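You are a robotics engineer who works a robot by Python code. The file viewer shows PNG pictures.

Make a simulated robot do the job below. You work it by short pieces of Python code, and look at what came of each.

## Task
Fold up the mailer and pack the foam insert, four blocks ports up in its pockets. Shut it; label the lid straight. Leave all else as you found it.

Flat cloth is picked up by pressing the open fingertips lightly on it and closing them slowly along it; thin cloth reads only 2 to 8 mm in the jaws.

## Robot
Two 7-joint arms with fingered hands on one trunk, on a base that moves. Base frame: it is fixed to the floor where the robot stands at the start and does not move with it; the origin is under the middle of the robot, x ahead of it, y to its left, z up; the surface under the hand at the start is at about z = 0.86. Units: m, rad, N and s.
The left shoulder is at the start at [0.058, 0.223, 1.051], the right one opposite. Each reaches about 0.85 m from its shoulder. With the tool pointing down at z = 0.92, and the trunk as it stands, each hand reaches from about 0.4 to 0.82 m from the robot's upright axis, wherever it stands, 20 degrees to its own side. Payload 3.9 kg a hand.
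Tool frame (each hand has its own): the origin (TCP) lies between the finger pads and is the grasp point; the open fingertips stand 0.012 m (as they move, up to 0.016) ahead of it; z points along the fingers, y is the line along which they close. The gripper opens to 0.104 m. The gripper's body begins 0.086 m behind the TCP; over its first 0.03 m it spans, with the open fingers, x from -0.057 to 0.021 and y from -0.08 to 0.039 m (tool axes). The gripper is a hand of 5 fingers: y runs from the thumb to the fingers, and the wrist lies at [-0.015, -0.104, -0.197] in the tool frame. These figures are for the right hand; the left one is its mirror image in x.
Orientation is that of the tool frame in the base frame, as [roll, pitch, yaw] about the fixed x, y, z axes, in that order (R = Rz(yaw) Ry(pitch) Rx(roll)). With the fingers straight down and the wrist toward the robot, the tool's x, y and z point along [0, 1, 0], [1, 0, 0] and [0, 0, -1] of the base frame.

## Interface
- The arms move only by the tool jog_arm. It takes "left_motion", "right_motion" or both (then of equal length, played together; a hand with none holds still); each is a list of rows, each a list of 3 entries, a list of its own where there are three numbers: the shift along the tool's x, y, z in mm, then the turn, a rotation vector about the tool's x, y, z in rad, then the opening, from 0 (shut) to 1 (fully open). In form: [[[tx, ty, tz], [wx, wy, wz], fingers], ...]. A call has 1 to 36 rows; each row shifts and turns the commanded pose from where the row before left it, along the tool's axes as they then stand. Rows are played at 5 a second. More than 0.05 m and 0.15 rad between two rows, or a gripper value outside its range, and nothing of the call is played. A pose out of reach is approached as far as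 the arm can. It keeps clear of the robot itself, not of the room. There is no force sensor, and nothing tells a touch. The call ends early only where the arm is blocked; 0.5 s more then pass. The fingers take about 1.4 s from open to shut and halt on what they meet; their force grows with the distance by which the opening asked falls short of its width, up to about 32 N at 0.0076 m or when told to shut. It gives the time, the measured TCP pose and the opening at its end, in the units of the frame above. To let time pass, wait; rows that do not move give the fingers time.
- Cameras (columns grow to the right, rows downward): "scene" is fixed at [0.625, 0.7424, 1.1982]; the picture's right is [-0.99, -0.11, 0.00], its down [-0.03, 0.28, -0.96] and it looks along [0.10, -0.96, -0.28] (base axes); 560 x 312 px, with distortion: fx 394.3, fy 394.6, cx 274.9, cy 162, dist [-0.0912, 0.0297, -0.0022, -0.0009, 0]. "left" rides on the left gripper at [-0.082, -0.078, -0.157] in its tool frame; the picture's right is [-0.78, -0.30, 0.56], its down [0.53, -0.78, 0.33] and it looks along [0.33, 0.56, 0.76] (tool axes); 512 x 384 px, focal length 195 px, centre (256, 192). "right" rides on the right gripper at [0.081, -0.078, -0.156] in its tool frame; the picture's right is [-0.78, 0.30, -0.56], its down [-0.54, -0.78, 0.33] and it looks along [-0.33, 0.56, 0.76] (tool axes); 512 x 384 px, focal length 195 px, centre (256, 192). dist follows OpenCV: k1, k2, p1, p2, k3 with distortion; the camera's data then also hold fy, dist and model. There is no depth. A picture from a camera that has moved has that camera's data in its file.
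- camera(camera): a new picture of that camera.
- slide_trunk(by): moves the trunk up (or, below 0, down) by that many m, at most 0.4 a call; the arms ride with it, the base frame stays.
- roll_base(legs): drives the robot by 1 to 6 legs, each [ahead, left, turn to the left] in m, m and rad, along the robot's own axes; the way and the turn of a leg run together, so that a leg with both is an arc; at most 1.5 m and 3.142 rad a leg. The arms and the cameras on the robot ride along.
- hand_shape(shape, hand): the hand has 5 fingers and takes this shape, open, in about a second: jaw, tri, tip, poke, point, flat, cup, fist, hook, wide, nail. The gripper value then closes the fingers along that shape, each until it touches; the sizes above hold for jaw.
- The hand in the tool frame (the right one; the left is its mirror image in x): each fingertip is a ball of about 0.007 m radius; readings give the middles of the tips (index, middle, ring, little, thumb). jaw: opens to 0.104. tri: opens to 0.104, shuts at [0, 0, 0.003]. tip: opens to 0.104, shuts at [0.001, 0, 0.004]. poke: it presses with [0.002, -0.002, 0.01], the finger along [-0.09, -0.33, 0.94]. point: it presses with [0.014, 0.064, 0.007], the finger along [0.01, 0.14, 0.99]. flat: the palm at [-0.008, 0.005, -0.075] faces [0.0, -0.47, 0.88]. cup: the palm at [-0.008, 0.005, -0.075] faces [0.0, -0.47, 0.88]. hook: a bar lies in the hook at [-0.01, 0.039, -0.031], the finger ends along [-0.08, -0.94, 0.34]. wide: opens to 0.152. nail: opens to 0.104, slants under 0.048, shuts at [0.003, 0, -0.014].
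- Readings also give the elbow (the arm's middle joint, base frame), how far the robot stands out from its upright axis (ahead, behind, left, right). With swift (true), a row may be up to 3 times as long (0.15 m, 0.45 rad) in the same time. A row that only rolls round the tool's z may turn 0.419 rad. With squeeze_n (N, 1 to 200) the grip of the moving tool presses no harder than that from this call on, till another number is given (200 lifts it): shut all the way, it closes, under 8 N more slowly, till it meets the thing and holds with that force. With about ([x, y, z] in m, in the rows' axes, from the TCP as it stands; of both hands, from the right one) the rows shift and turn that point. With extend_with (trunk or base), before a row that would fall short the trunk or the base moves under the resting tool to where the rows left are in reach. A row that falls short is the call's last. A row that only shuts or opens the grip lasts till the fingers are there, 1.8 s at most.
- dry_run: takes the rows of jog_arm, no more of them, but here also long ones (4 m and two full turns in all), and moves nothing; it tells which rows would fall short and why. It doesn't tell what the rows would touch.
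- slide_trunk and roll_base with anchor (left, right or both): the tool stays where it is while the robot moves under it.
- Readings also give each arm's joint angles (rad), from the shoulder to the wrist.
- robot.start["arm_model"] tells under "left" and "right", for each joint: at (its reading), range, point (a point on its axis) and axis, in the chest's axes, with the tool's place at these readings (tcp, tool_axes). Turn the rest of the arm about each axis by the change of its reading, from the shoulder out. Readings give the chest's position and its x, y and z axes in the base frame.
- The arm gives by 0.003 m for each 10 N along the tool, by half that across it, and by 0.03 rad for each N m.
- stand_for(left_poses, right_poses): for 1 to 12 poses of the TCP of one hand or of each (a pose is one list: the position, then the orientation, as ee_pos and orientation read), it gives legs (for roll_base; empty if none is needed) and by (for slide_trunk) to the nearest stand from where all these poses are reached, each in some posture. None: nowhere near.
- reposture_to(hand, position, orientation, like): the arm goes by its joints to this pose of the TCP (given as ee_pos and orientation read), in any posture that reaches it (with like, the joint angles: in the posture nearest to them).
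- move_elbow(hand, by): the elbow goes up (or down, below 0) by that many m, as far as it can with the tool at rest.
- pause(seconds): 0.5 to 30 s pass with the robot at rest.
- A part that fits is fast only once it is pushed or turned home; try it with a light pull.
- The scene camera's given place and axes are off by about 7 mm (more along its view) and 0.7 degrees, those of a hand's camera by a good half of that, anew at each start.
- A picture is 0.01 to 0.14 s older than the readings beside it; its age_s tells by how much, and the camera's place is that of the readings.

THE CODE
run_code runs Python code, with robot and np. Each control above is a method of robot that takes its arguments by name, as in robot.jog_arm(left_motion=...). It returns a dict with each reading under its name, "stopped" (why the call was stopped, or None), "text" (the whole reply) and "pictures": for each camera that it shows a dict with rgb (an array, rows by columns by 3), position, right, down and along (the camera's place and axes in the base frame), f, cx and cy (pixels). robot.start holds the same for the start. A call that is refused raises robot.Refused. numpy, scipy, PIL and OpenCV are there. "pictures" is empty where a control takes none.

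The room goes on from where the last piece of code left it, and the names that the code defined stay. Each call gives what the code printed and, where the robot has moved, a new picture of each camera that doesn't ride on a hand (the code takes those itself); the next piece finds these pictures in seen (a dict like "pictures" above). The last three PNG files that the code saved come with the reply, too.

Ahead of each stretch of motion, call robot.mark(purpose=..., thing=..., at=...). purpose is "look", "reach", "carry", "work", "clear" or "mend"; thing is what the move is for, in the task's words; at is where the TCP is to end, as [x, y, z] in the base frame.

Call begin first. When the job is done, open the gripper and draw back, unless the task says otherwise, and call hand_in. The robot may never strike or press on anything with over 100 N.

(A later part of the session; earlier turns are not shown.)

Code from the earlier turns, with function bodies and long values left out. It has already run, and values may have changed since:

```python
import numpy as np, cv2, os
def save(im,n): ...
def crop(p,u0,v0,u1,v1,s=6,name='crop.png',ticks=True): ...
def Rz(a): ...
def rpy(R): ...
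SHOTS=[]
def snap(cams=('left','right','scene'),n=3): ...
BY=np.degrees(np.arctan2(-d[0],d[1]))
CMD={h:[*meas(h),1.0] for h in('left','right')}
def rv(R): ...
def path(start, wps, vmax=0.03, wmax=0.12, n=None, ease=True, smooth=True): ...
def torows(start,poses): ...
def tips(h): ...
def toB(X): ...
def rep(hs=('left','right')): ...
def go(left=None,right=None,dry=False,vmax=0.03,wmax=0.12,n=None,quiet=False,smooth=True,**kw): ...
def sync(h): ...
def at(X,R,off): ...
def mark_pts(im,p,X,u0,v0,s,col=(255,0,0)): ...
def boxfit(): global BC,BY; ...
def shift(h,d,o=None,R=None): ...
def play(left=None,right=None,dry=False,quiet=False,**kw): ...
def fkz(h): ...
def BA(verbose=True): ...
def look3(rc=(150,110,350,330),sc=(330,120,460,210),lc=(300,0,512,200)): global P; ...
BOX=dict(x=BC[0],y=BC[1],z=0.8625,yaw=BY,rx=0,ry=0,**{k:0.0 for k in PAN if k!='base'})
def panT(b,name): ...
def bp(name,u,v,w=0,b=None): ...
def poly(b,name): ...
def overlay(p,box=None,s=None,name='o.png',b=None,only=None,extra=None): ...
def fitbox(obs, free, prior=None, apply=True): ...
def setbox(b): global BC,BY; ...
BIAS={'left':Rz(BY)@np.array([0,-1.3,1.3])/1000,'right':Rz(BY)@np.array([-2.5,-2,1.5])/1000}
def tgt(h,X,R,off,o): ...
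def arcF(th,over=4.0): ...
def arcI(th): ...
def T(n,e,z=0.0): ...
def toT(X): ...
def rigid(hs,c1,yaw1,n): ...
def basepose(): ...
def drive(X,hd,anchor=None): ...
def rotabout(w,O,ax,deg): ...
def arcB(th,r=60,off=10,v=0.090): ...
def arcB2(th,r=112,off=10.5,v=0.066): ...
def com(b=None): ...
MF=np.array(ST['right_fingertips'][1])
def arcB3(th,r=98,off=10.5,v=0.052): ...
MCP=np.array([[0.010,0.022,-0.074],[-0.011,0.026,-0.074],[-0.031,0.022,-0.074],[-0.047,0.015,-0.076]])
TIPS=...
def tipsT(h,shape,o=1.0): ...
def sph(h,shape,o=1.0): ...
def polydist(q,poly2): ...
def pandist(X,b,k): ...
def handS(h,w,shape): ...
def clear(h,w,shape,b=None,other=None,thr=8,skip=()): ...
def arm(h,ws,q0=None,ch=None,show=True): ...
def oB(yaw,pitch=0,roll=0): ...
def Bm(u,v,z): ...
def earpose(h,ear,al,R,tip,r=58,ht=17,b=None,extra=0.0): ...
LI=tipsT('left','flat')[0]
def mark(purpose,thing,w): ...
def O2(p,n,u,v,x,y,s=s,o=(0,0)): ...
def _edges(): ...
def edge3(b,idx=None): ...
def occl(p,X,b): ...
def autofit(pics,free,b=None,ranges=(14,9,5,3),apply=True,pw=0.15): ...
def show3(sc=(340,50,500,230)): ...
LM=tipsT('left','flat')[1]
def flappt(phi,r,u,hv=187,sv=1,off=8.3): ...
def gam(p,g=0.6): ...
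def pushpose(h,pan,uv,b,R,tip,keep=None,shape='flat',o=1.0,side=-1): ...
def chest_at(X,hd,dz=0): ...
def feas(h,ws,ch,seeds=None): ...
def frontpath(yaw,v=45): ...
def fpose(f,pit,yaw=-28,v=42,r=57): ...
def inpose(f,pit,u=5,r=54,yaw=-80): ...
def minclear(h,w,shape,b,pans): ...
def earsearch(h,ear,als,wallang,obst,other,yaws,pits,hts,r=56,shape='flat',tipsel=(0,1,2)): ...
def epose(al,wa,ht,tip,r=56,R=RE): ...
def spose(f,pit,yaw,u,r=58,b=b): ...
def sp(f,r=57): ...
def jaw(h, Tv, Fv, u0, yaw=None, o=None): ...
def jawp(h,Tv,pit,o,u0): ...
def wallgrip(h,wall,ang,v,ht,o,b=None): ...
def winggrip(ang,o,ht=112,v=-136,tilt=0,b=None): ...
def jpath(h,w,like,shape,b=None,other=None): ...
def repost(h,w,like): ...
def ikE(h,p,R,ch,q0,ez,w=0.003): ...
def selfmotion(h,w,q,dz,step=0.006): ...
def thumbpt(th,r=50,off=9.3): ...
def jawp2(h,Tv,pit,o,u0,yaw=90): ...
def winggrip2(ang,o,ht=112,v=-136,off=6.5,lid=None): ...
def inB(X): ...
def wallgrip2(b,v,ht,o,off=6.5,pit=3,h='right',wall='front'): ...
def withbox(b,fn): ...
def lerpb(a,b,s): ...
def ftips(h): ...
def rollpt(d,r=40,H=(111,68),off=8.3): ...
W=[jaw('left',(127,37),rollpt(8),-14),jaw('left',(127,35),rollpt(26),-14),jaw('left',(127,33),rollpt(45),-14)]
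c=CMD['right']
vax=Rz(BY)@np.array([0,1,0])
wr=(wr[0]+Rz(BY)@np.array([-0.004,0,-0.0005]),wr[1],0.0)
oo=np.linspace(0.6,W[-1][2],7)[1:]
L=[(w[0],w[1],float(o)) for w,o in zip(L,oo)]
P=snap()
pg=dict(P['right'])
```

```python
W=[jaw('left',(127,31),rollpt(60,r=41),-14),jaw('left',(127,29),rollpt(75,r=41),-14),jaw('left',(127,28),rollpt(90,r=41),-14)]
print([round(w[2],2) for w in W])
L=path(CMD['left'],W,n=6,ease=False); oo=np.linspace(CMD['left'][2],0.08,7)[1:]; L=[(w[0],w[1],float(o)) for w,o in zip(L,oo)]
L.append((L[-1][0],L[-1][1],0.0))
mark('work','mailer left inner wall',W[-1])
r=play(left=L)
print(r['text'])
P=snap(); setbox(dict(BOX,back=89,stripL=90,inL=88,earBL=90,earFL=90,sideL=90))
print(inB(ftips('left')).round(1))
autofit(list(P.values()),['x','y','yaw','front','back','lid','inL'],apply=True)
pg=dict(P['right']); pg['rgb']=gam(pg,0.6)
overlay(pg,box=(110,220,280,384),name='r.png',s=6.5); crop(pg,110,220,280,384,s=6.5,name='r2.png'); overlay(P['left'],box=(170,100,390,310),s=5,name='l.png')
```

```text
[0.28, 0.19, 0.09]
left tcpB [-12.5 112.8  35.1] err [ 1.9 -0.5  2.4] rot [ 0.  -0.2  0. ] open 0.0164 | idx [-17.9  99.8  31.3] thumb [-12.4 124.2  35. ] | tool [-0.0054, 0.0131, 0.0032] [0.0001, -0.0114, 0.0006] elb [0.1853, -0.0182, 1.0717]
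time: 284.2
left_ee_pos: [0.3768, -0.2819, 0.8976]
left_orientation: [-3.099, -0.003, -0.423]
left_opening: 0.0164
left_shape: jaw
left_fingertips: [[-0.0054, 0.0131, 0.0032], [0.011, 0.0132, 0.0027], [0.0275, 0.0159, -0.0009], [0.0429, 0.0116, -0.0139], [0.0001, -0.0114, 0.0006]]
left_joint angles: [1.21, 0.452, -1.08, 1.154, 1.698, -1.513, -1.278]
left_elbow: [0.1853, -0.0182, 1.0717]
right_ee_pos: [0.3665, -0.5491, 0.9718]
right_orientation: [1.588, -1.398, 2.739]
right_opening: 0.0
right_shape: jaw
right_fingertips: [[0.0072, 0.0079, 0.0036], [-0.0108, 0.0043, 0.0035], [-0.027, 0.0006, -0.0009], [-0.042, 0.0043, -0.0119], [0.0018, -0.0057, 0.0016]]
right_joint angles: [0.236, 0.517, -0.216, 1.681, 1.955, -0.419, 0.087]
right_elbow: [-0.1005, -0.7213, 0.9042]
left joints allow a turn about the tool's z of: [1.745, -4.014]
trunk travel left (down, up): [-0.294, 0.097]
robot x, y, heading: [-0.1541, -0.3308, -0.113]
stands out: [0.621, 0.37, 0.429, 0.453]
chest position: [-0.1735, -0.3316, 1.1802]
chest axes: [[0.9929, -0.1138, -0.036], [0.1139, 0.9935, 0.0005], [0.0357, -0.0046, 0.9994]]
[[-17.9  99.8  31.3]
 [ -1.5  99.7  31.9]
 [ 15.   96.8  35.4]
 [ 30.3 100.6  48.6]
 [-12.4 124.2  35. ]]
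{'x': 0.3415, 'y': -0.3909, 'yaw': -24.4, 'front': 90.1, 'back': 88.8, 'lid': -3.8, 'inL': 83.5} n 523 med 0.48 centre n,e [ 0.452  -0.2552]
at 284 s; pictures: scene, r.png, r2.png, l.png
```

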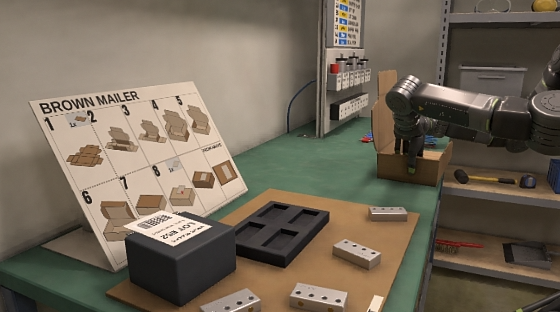

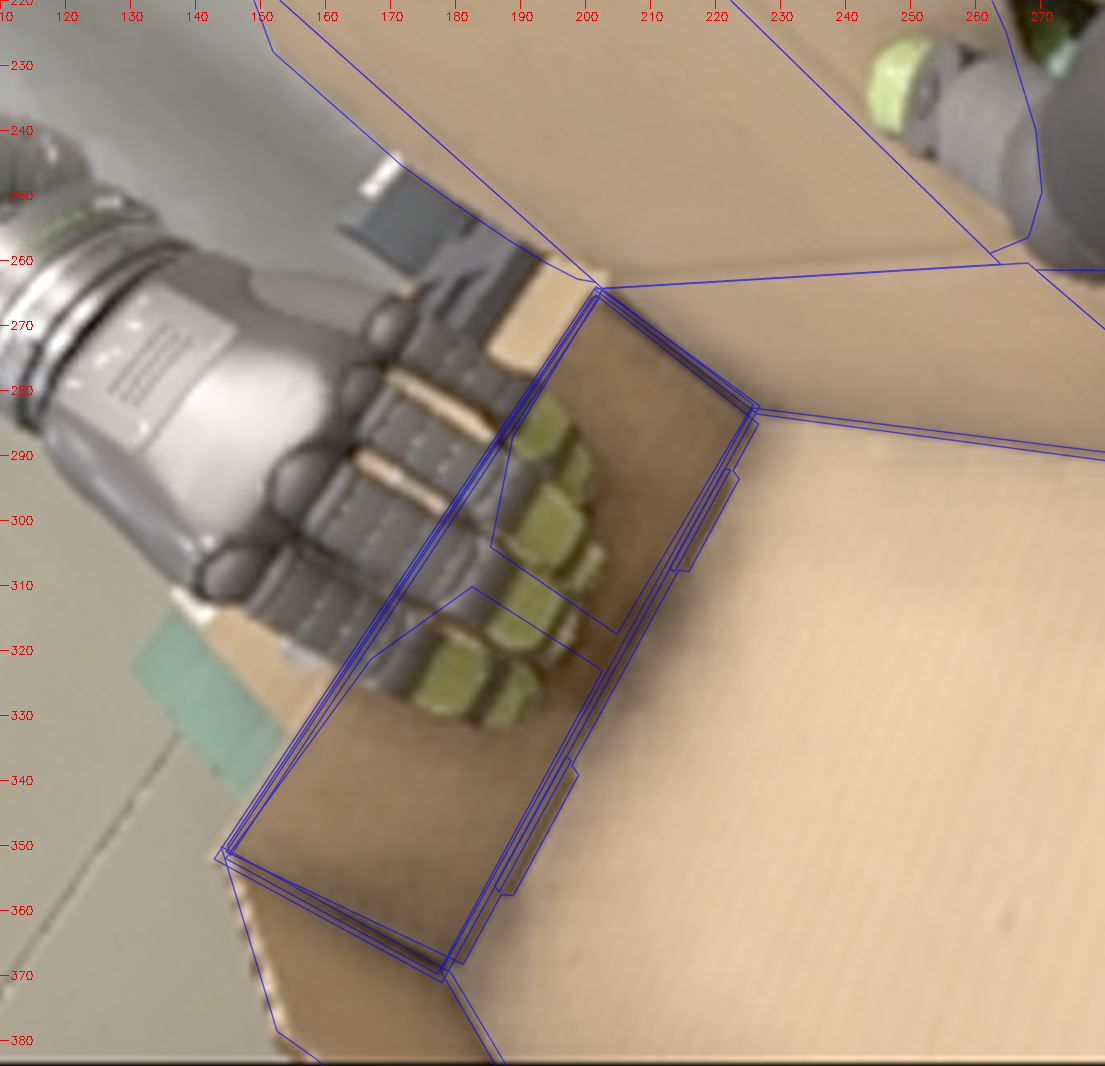

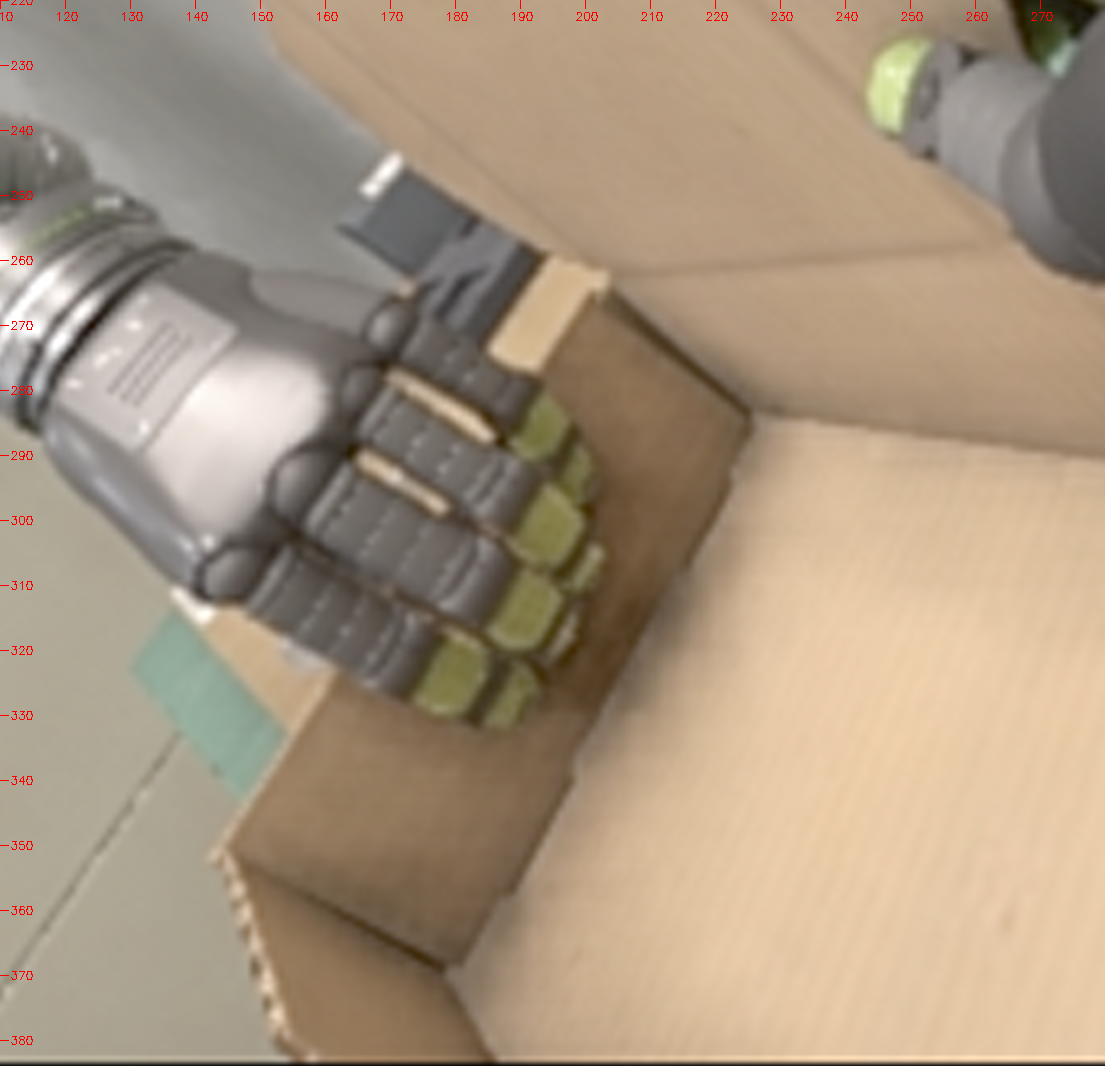

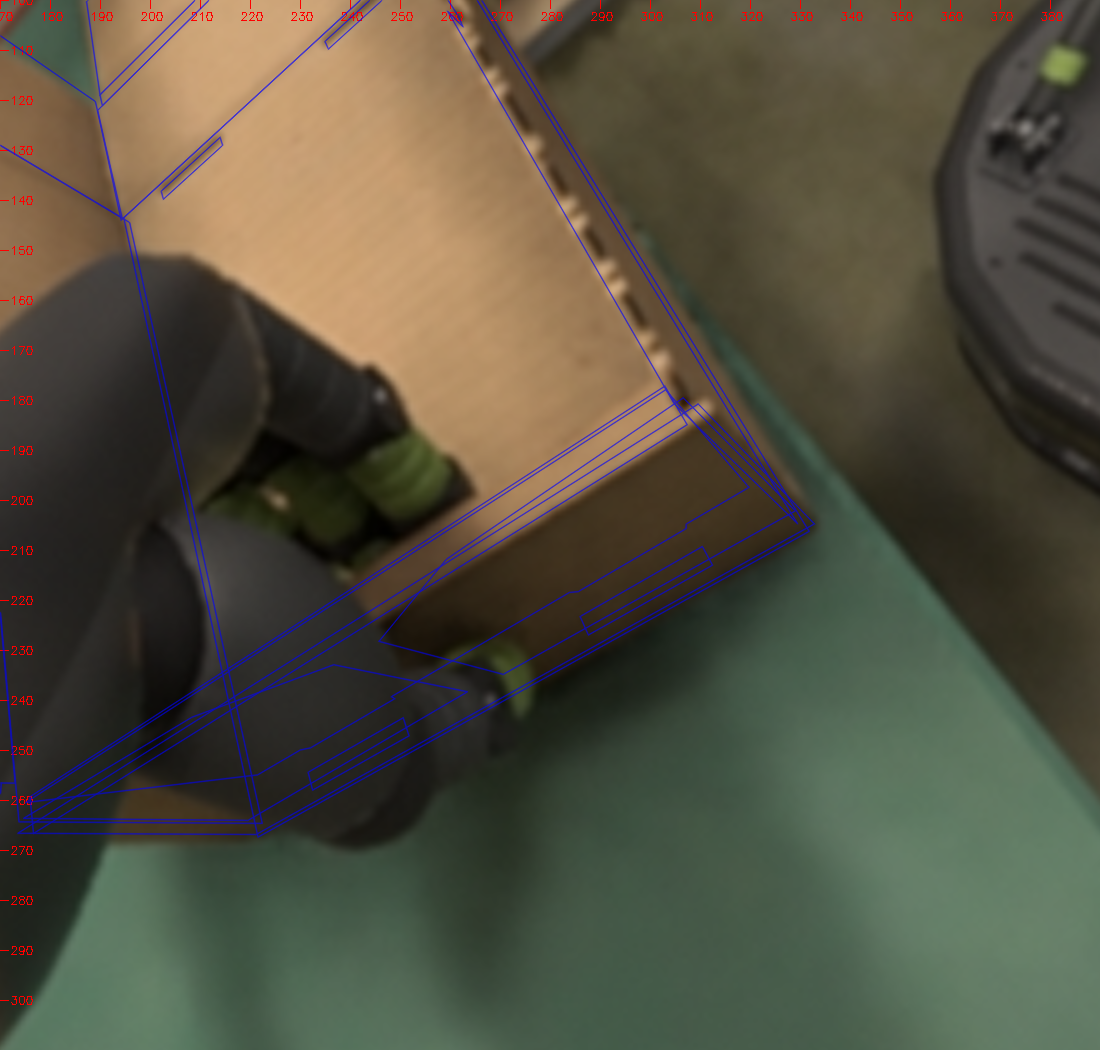

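```python
c=CMD['left']; uax=Rz(BY)@np.array([1,0,0])
p0=c[0]+BIAS['left']+c[1][:,2]*0.003
w=rotabout(c,p0-BIAS['left'],uax,-10); w=(w[0]+np.array([0,0,0.0035])+Rz(BY)@np.array([0,0.0015,0]),w[1],0.0)
print('finger side goes',(Rz(BY).T@w[1][:,1]).round(2))
mark('work','mailer left inner wall tabs',w)
r=go(left=[w],n=4)
print(r['text'].split('\n')[3:6])
P=snap()
autofit(list(P.values()),['x','y','yaw','back','inL'],apply=True)
print(inB(ftips('left')).round(1))
pg=dict(P['right']); pg['rgb']=gam(pg,0.6)
crop(pg,130,250,250,384,s=8,name='r2.png'); overlay(P['left'],box=(170,100,390,310),s=5,name='l.png')
```

```text
finger side goes [ 0.   -0.99  0.13]
left tcpB [-14.6 114.4  36.2] err [ 0.1 -1.9  0.1] rot [ 0.4 -0.3 -0.4] open 0.0096 | idx [-19.8 104.   34.3] thumb [-15.8 122.8  33.1] | tool [-0.0051, 0.0101, 0.0032] [-0.0012, -0.0087, 0.002] elb [0.1807, -0.0173, 1.0615]
['left_opening: 0.0096', 'left_shape: jaw', 'left_fingertips: [[-0.0051, 0.0101, 0.0032], [0.0111, 0.0103, 0.0035], [0.0267, 0.0126, -0.0008], [0.0428, 0.0113, -0.0119], [-0.0012, -0.0087, 0.002]]']
{'x': 0.3392, 'y': -0.3915, 'yaw': -23.4, 'back': 89.3, 'inL': 96.3} n 583 med 0.59 centre n,e [ 0.45   -0.2566]
[[-1.630e+01  1.059e+02  3.430e+01]
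 [-1.000e-01  1.053e+02  3.400e+01]
 [ 1.550e+01  1.032e+02  3.860e+01]
 [ 3.160e+01  1.055e+02  4.950e+01]
 [-1.190e+01  1.246e+02  3.310e+01]]
at 286 s; pictures: scene, r2.png, l.png
```

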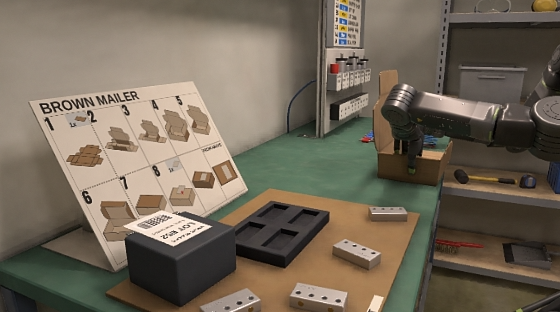

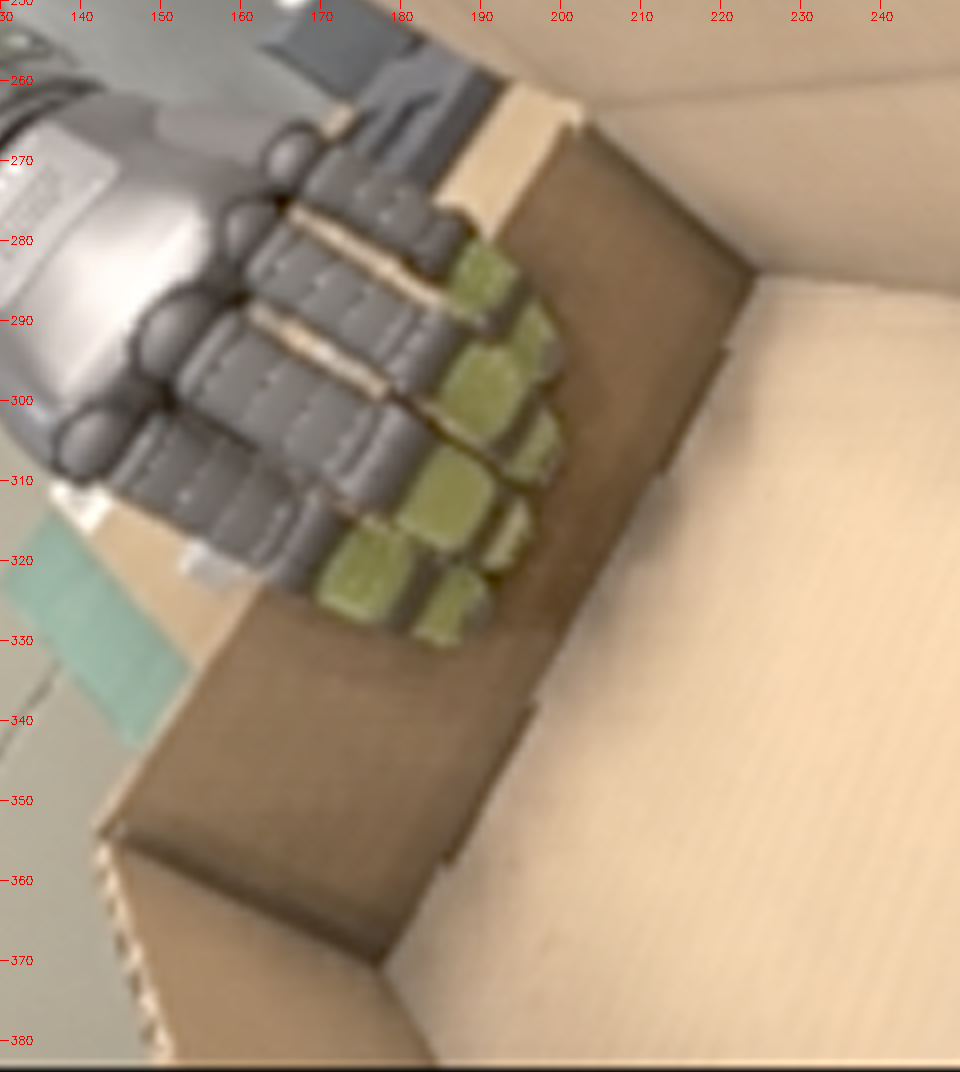

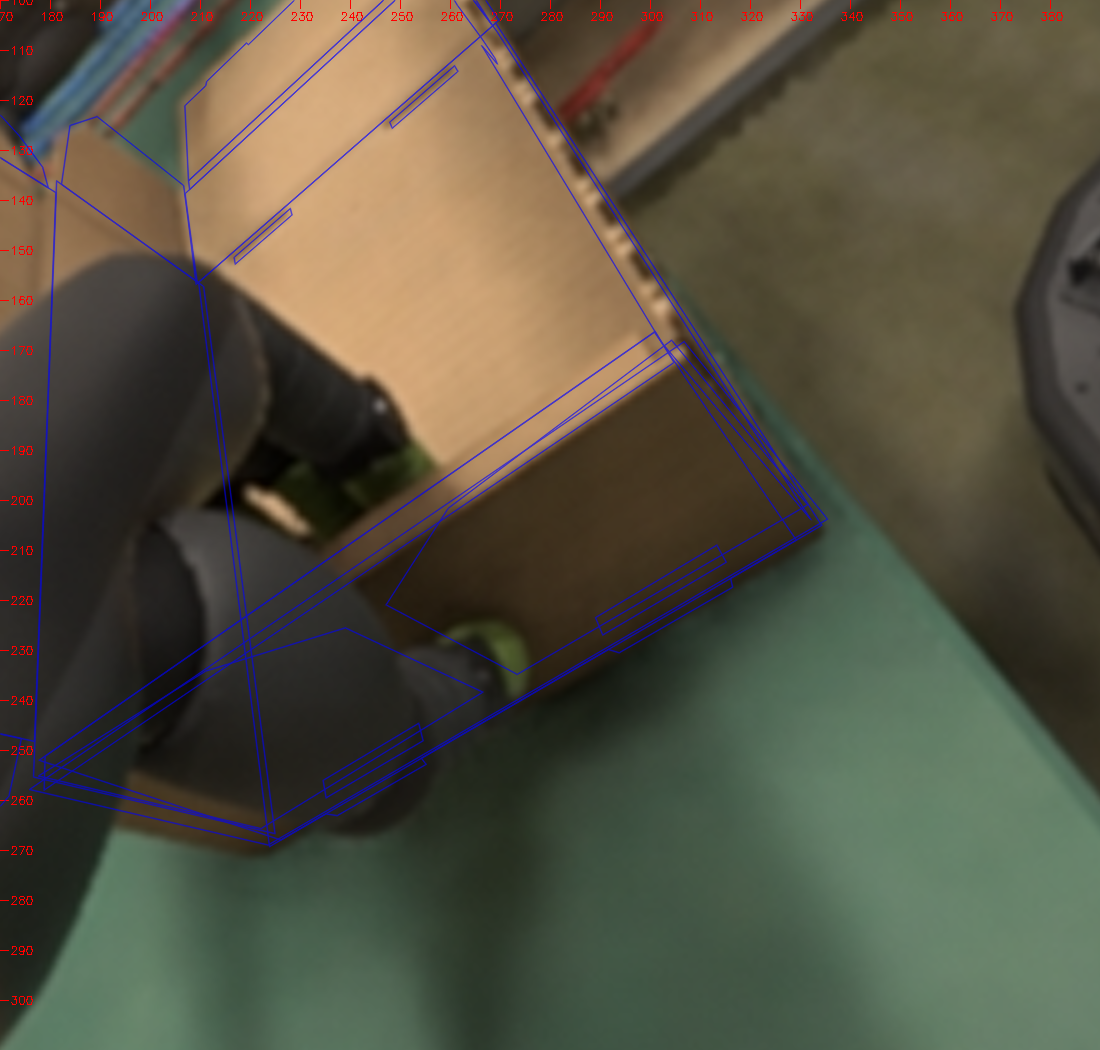

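```python
print(r['text']); print([k for k in r.keys()])
c=CMD['left']
p0=c[0]+c[1][:,2]*0.003
w=rotabout(c,p0,uax,12); w=(w[0]+np.array([0,0,-0.005]),w[1],0.0)
mark('work','mailer left inner wall tabs',w)
r=go(left=[w],n=4)
print(r['text'])
P=snap()
pg=dict(P['right']); pg['rgb']=gam(pg,0.6)
crop(pg,130,250,250,384,s=8,name='r2.png'); crop(P['left'],170,100,390,310,s=5,name='l.png')
```

```text
time: 285.6
left_ee_pos: [0.3754, -0.2806, 0.8987]
left_orientation: [3.017, -0.001, -0.431]
left_opening: 0.0096
left_shape: jaw
left_fingertips: [[-0.0051, 0.0101, 0.0032], [0.0111, 0.0103, 0.0035], [0.0267, 0.0126, -0.0008], [0.0428, 0.0113, -0.0119], [-0.0012, -0.0087, 0.002]]
left_joint angles: [1.164, 0.454, -1.0, 1.063, 1.812, -1.538, -1.393]
left_elbow: [0.1807, -0.0173, 1.0615]
right_ee_pos: [0.365, -0.5491, 0.9723]
right_orientation: [1.588, -1.395, 2.74]
right_opening: 0.0
right_shape: jaw
right_fingertips: [[0.0057, 0.0086, 0.0028], [-0.0146, 0.0034, 0.0022], [-0.0267, 0.0009, 0.0004], [-0.042, 0.0043, -0.0119], [0.001, -0.0051, 0.0014]]
right_joint angles: [0.236, 0.517, -0.215, 1.681, 1.955, -0.421, 0.084]
right_elbow: [-0.1005, -0.7213, 0.9042]
left joints allow a turn about the tool's z of: [1.571, -4.189]
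trunk travel left (down, up): [-0.294, 0.097]
robot x, y, heading: [-0.1541, -0.3308, -0.113]
stands out: [0.631, 0.37, 0.43, 0.453]
chest position: [-0.173, -0.3314, 1.1802]
chest axes: [[0.9928, -0.1137, -0.0364], [0.1138, 0.9935, 0.0003], [0.0361, -0.0045, 0.9993]]
['stopped', 'text', 'time', 'left_ee_pos', 'left_orientation', 'left_opening', 'left_shape', 'left_fingertips', 'left_joint angles', 'left_elbow', 'right_ee_pos', 'right_orientation', 'right_opening', 'right_shape', 'right_fingertips', 'right_joint angles', 'right_elbow', "left joints allow a turn about the tool's z of", 'trunk travel left (down, up)', 'robot x, y, heading', 'stands out', 'chest position', 'chest axes', 'pictures']
left tcpB [ -9.1 116.7  35.4] err [ 1.9 -0.7  4.2] rot [-0.2 -0.1  0.1] open 0.0088 | idx [-15.2 107.8  32.1] thumb [ -9.9 125.9  35.2] | tool [-0.006, 0.0092, 0.0026] [-0.0009, -0.0091, 0.0009] elb [0.1849, -0.0199, 1.0712]
time: 286.9
left_ee_pos: [0.3773, -0.2808, 0.8979]
left_orientation: [-3.068, -0.004, -0.422]
left_opening: 0.0088
left_shape: jaw
left_fingertips: [[-0.006, 0.0092, 0.0026], [0.011, 0.0095, 0.0028], [0.0271, 0.0105, -0.0024], [0.0422, 0.0098, -0.0136], [-0.0009, -0.0091, 0.0009]]
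left_joint angles: [1.213, 0.447, -1.082, 1.162, 1.665, -1.52, -1.26]
left_elbow: [0.1849, -0.0199, 1.0712]
right_ee_pos: [0.3646, -0.5486, 0.9722]
right_orientation: [1.588, -1.395, 2.74]
right_opening: 0.0007
right_shape: jaw
right_fingertips: [[0.0057, 0.0086, 0.0028], [-0.0113, 0.0037, 0.0027], [-0.0267, 0.0009, 0.0004], [-0.042, 0.0043, -0.0119], [0.001, -0.0051, 0.0014]]
right_joint angles: [0.237, 0.515, -0.216, 1.679, 1.955, -0.419, 0.084]
right_elbow: [-0.1007, -0.7227, 0.9012]
left joints allow a turn about the tool's z of: [1.745, -4.014]
trunk travel left (down, up): [-0.294, 0.097]
robot x, y, heading: [-0.1541, -0.3308, -0.113]
stands out: [0.619, 0.371, 0.428, 0.453]
chest position: [-0.1739, -0.3314, 1.1802]
chest axes: [[0.9929, -0.1136, -0.0356], [0.1137, 0.9935, 0.0005], [0.0353, -0.0045, 0.9994]]
at 287 s; pictures: scene, r2.png, l.png
```

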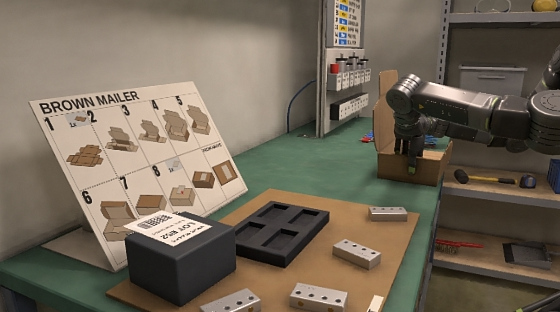

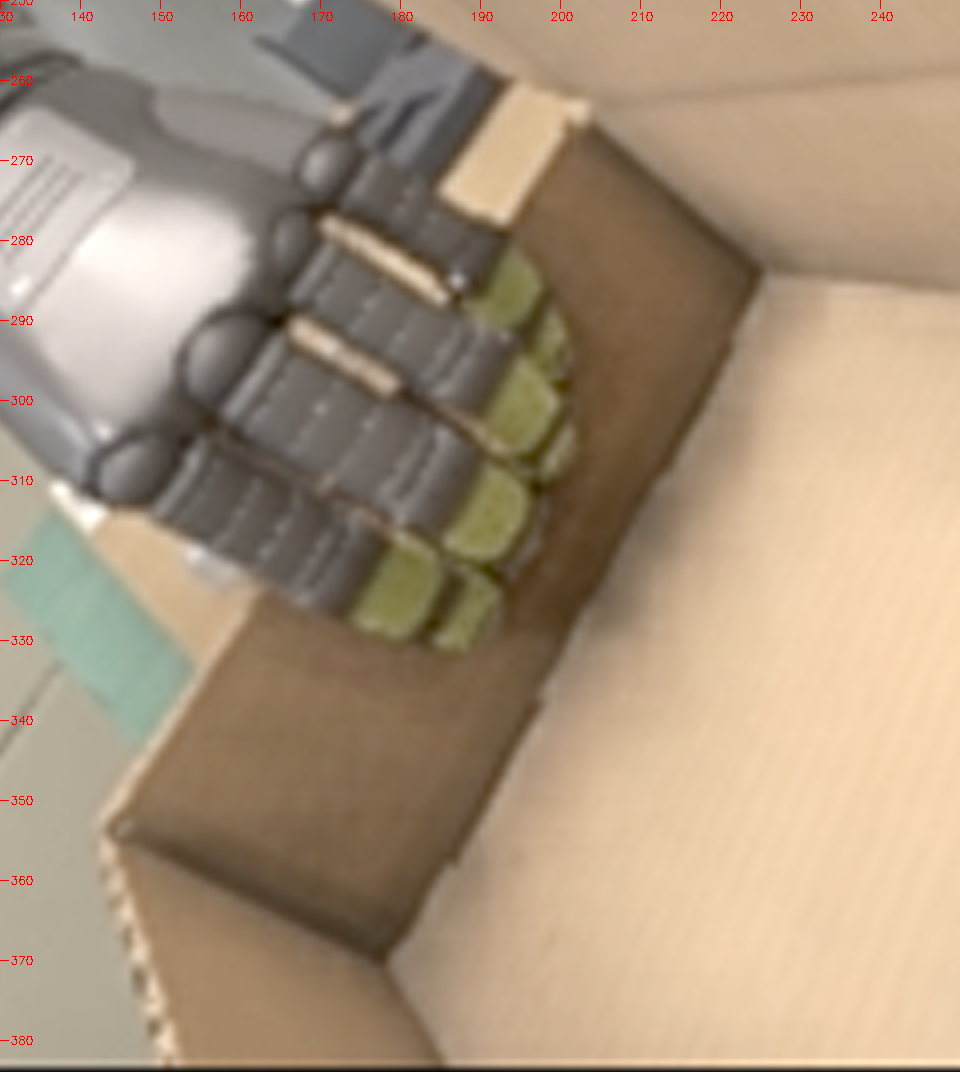

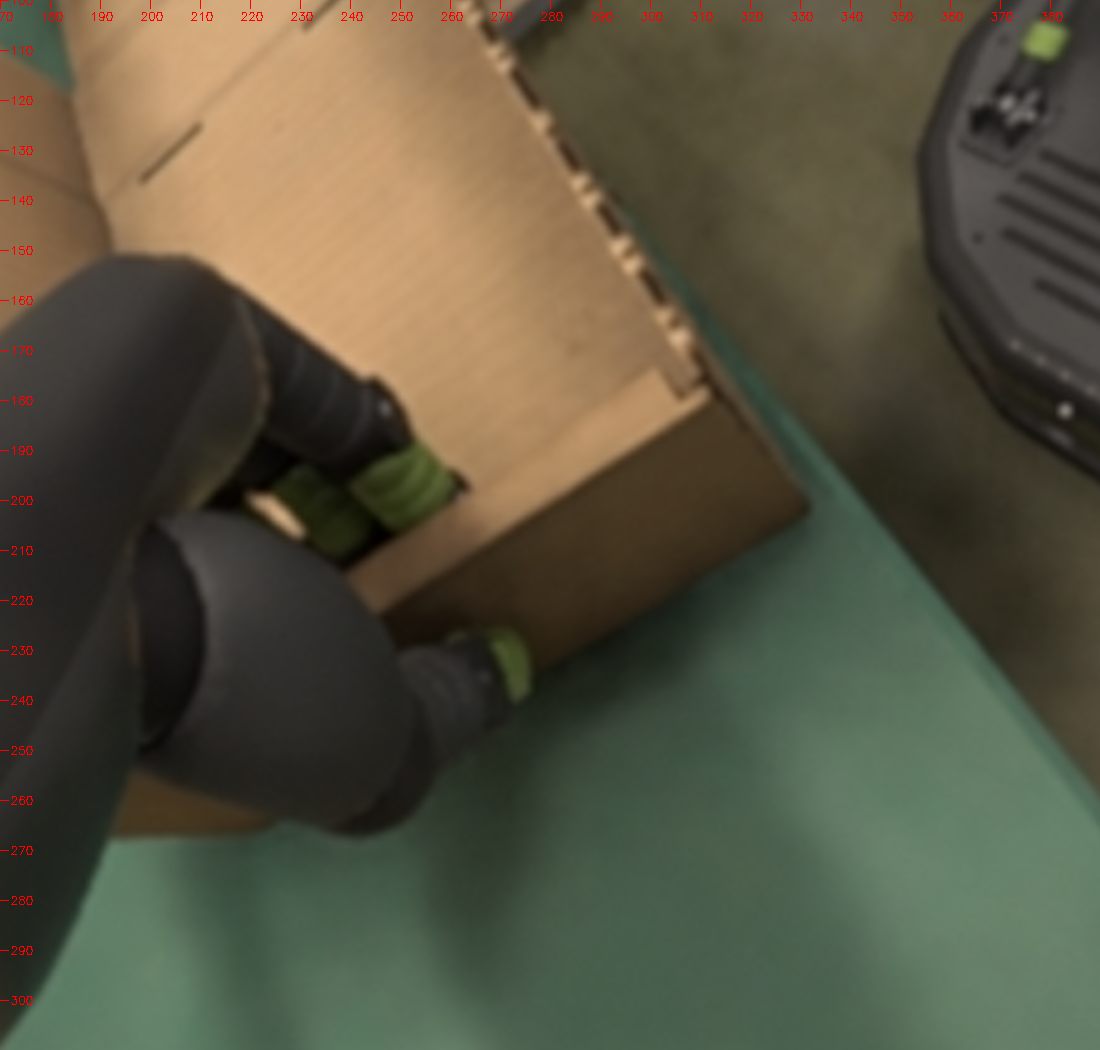

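```python
P=snap(n=8)
ims=[]
for S in (SHOTS[-4],SHOTS[-3],P):
    pg=dict(S['right']); pg['rgb']=gam(pg,0.6); ims.append(crop(pg,170,275,235,380,s=7,name=None))
save(np.hstack(ims),'cmp.png')
ims=[]
for S in (SHOTS[-4],SHOTS[-3],P):
    pg=dict(S['scene']); ims.append(crop(pg,365,135,455,190,s=7,name=None))
save(np.vstack(ims),'cmp2.png')
```

```text
at 287 s; pictures: cmp.png, cmp2.png
```

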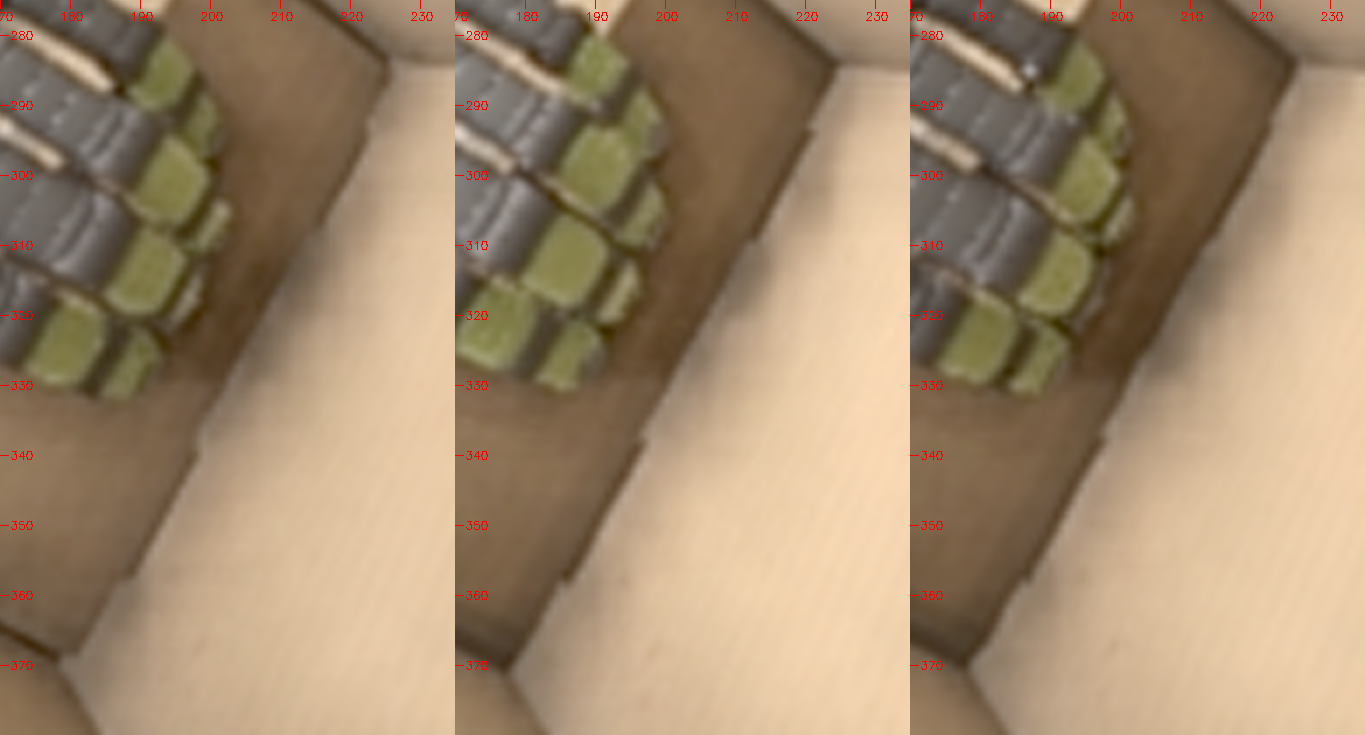

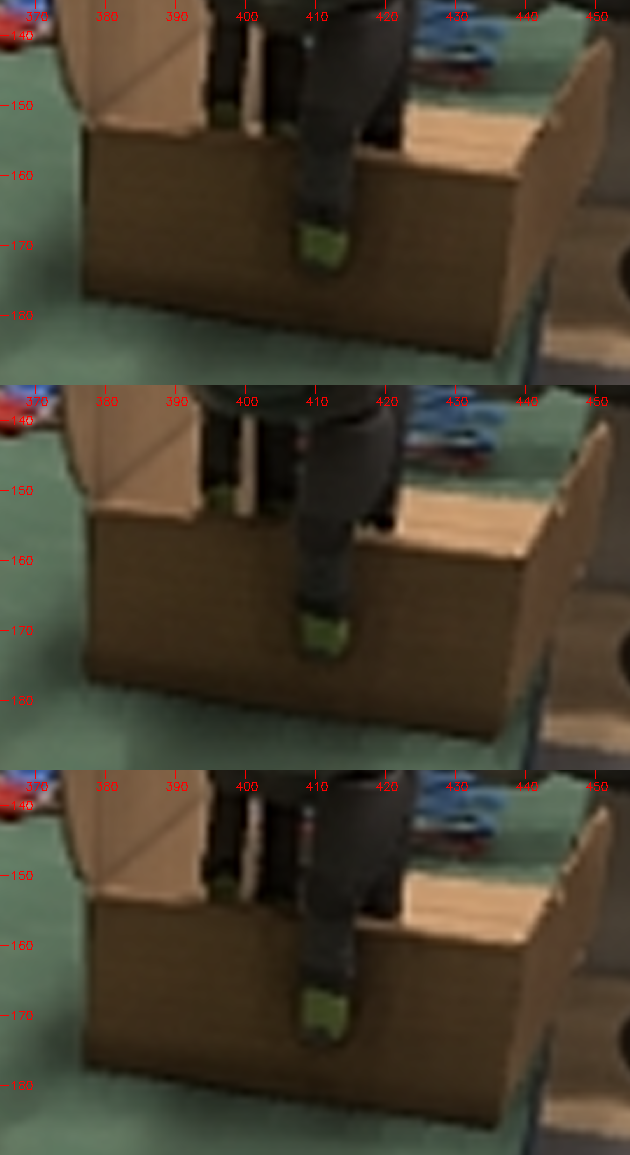

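```python
w=jaw('left',(129,36),(92,36),-12)
mark('clear','mailer left inner wall',w)
c=CMD['left']
play(left=[(c[0]+np.array([0,0,0.004]),c[1],0.0)]+path((c[0]+np.array([0,0,0.004]),c[1],0.06),[w],n=3,ease=False))
P=snap(n=5)
print(inB(ftips('left')).round(1))
pg=dict(P['right']); pg['rgb']=gam(pg,0.6)
crop(pg,130,250,250,384,s=8,name='r2.png'); crop(P['left'],170,100,390,310,s=5,name='l.png')
```

```text
left tcpB [-12.6 108.4  39.7] err [-0.2 -0.7 -1.4] rot [-0.1 -0.1 -0.1] open 0.0228 | idx [-18.6  90.5  35.6] thumb [-12.  127.1  37. ] | tool [-0.006, 0.0179, 0.0041] [0.0005, -0.0187, 0.0027] elb [0.1828, -0.0156, 1.0652]
[[-18.6  90.5  35.6]
 [ -1.6  90.2  35. ]
 [ 14.8  90.2  39.5]
 [ 29.2  86.7  52.4]
 [-12.  127.1  37. ]]
at 289 s; pictures: scene, r2.png, l.png
```

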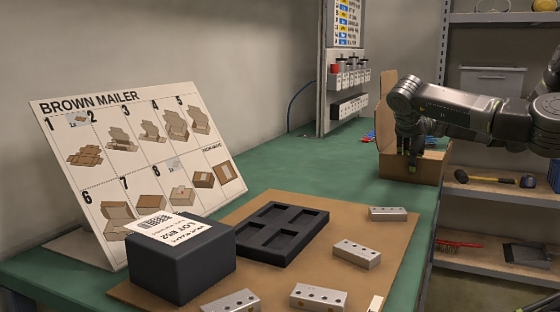

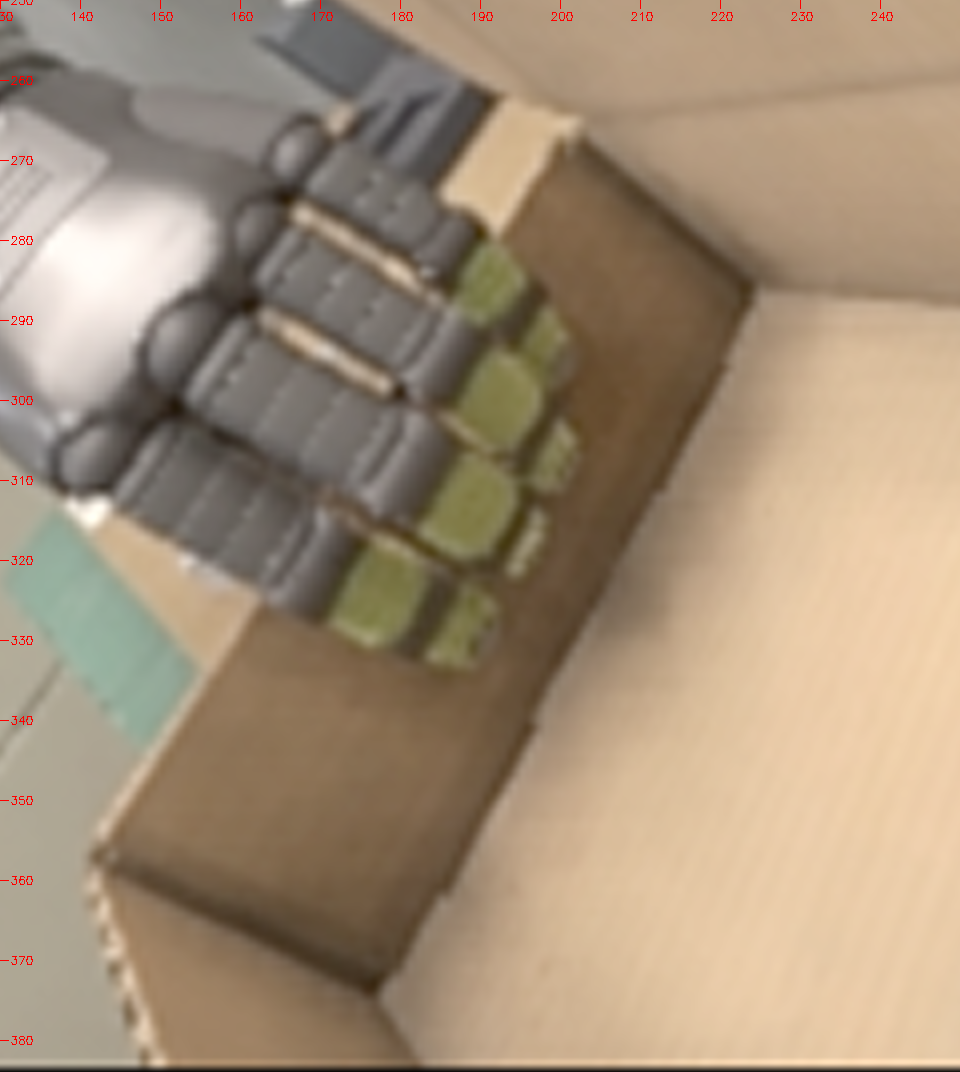

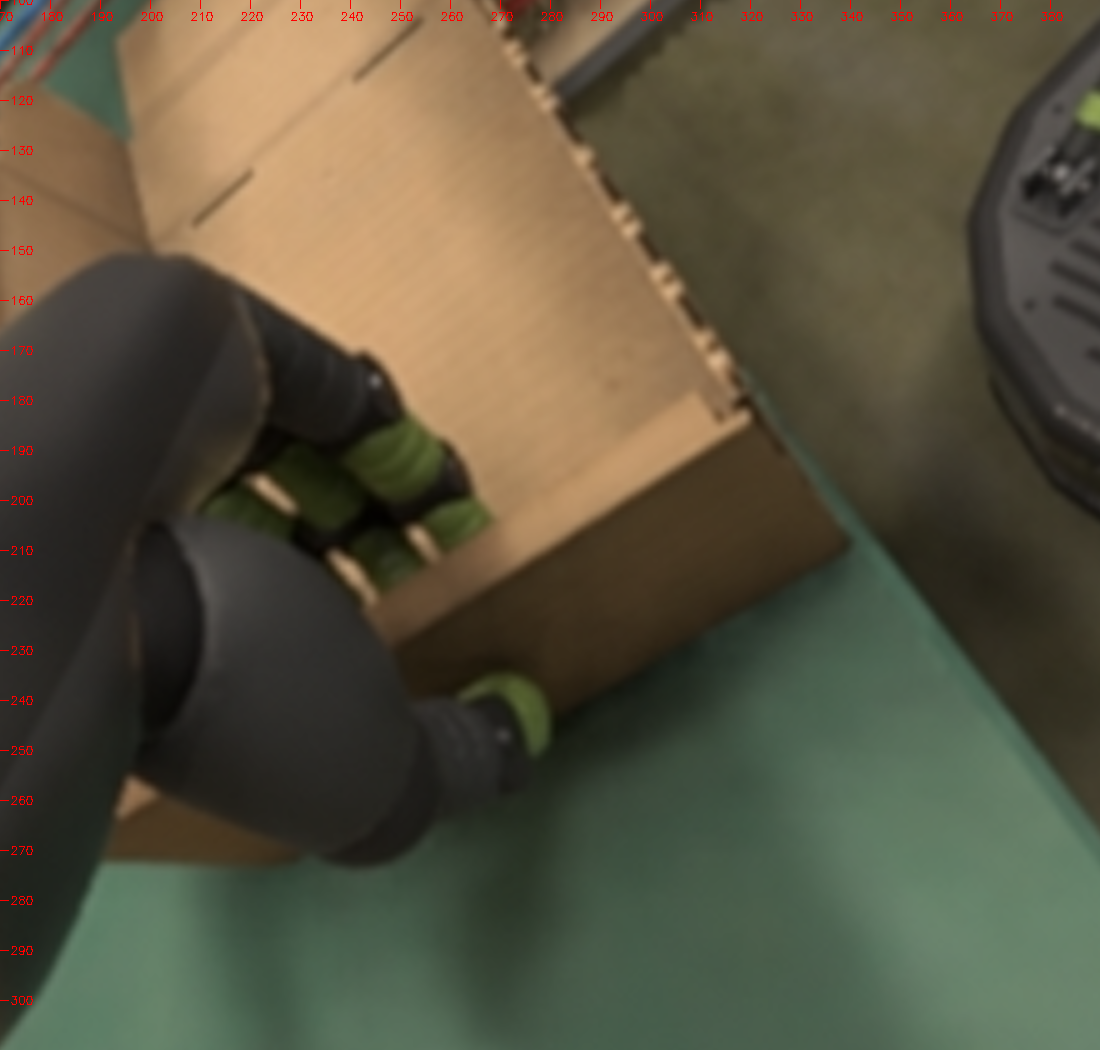

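```python
print(TIPS,MCP,LM,LI,MF)
setbox(dict(BOX,sideL=90,stripL=90,inL=90,earFL=90,earBL=90,front=90,back=89))
autofit(list(P.values()),['x','y','yaw','front','back','lid','wingR'],apply=True)
b=basepose(); print(b,toB(np.r_[b[:2],0]),np.degrees(b[2])-BY)
```

```text
{'flat': array([[ 0.0122,  0.096 , -0.0236],
       [-0.0113,  0.1056, -0.0198],
       [-0.0336,  0.097 , -0.0242],
       [-0.055 ,  0.0748, -0.035 ],
       [ 0.04  ,  0.0568, -0.0471]]), 'jaw1': array([[ 0.006,  0.059,  0.003],
       [-0.011,  0.059,  0.004],
       [-0.028,  0.06 ,  0.   ],
       [-0.043,  0.057, -0.019],
       [ 0.   , -0.06 ,  0.002]]), 'jaw0': array([[ 0.006,  0.007,  0.004],
       [-0.011,  0.007,  0.004],
       [-0.027,  0.008,  0.   ],
       [-0.042,  0.01 , -0.012],
       [ 0.   , -0.008,  0.003]])} [[ 0.01   0.022 -0.074]
 [-0.011  0.026 -0.074]
 [-0.031  0.022 -0.074]
 [-0.047  0.015 -0.076]] [ 0.0113  0.1056 -0.0198] [-0.0122  0.096  -0.0236] [-0.0112  0.1051 -0.0196]
{'x': 0.3388, 'y': -0.3909, 'yaw': -22.7, 'front': 88.1, 'back': 89.7, 'lid': -4.4, 'wingR': -2.9} n 550 med 0.48 centre n,e [ 0.4494 -0.2562]
[-0.1541 -0.3308 -0.113 ] [-0.47783354 -0.13498371 -0.8625    ] 16.253826901406967
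at 289 s; pictures: none, as the robot has not moved
```

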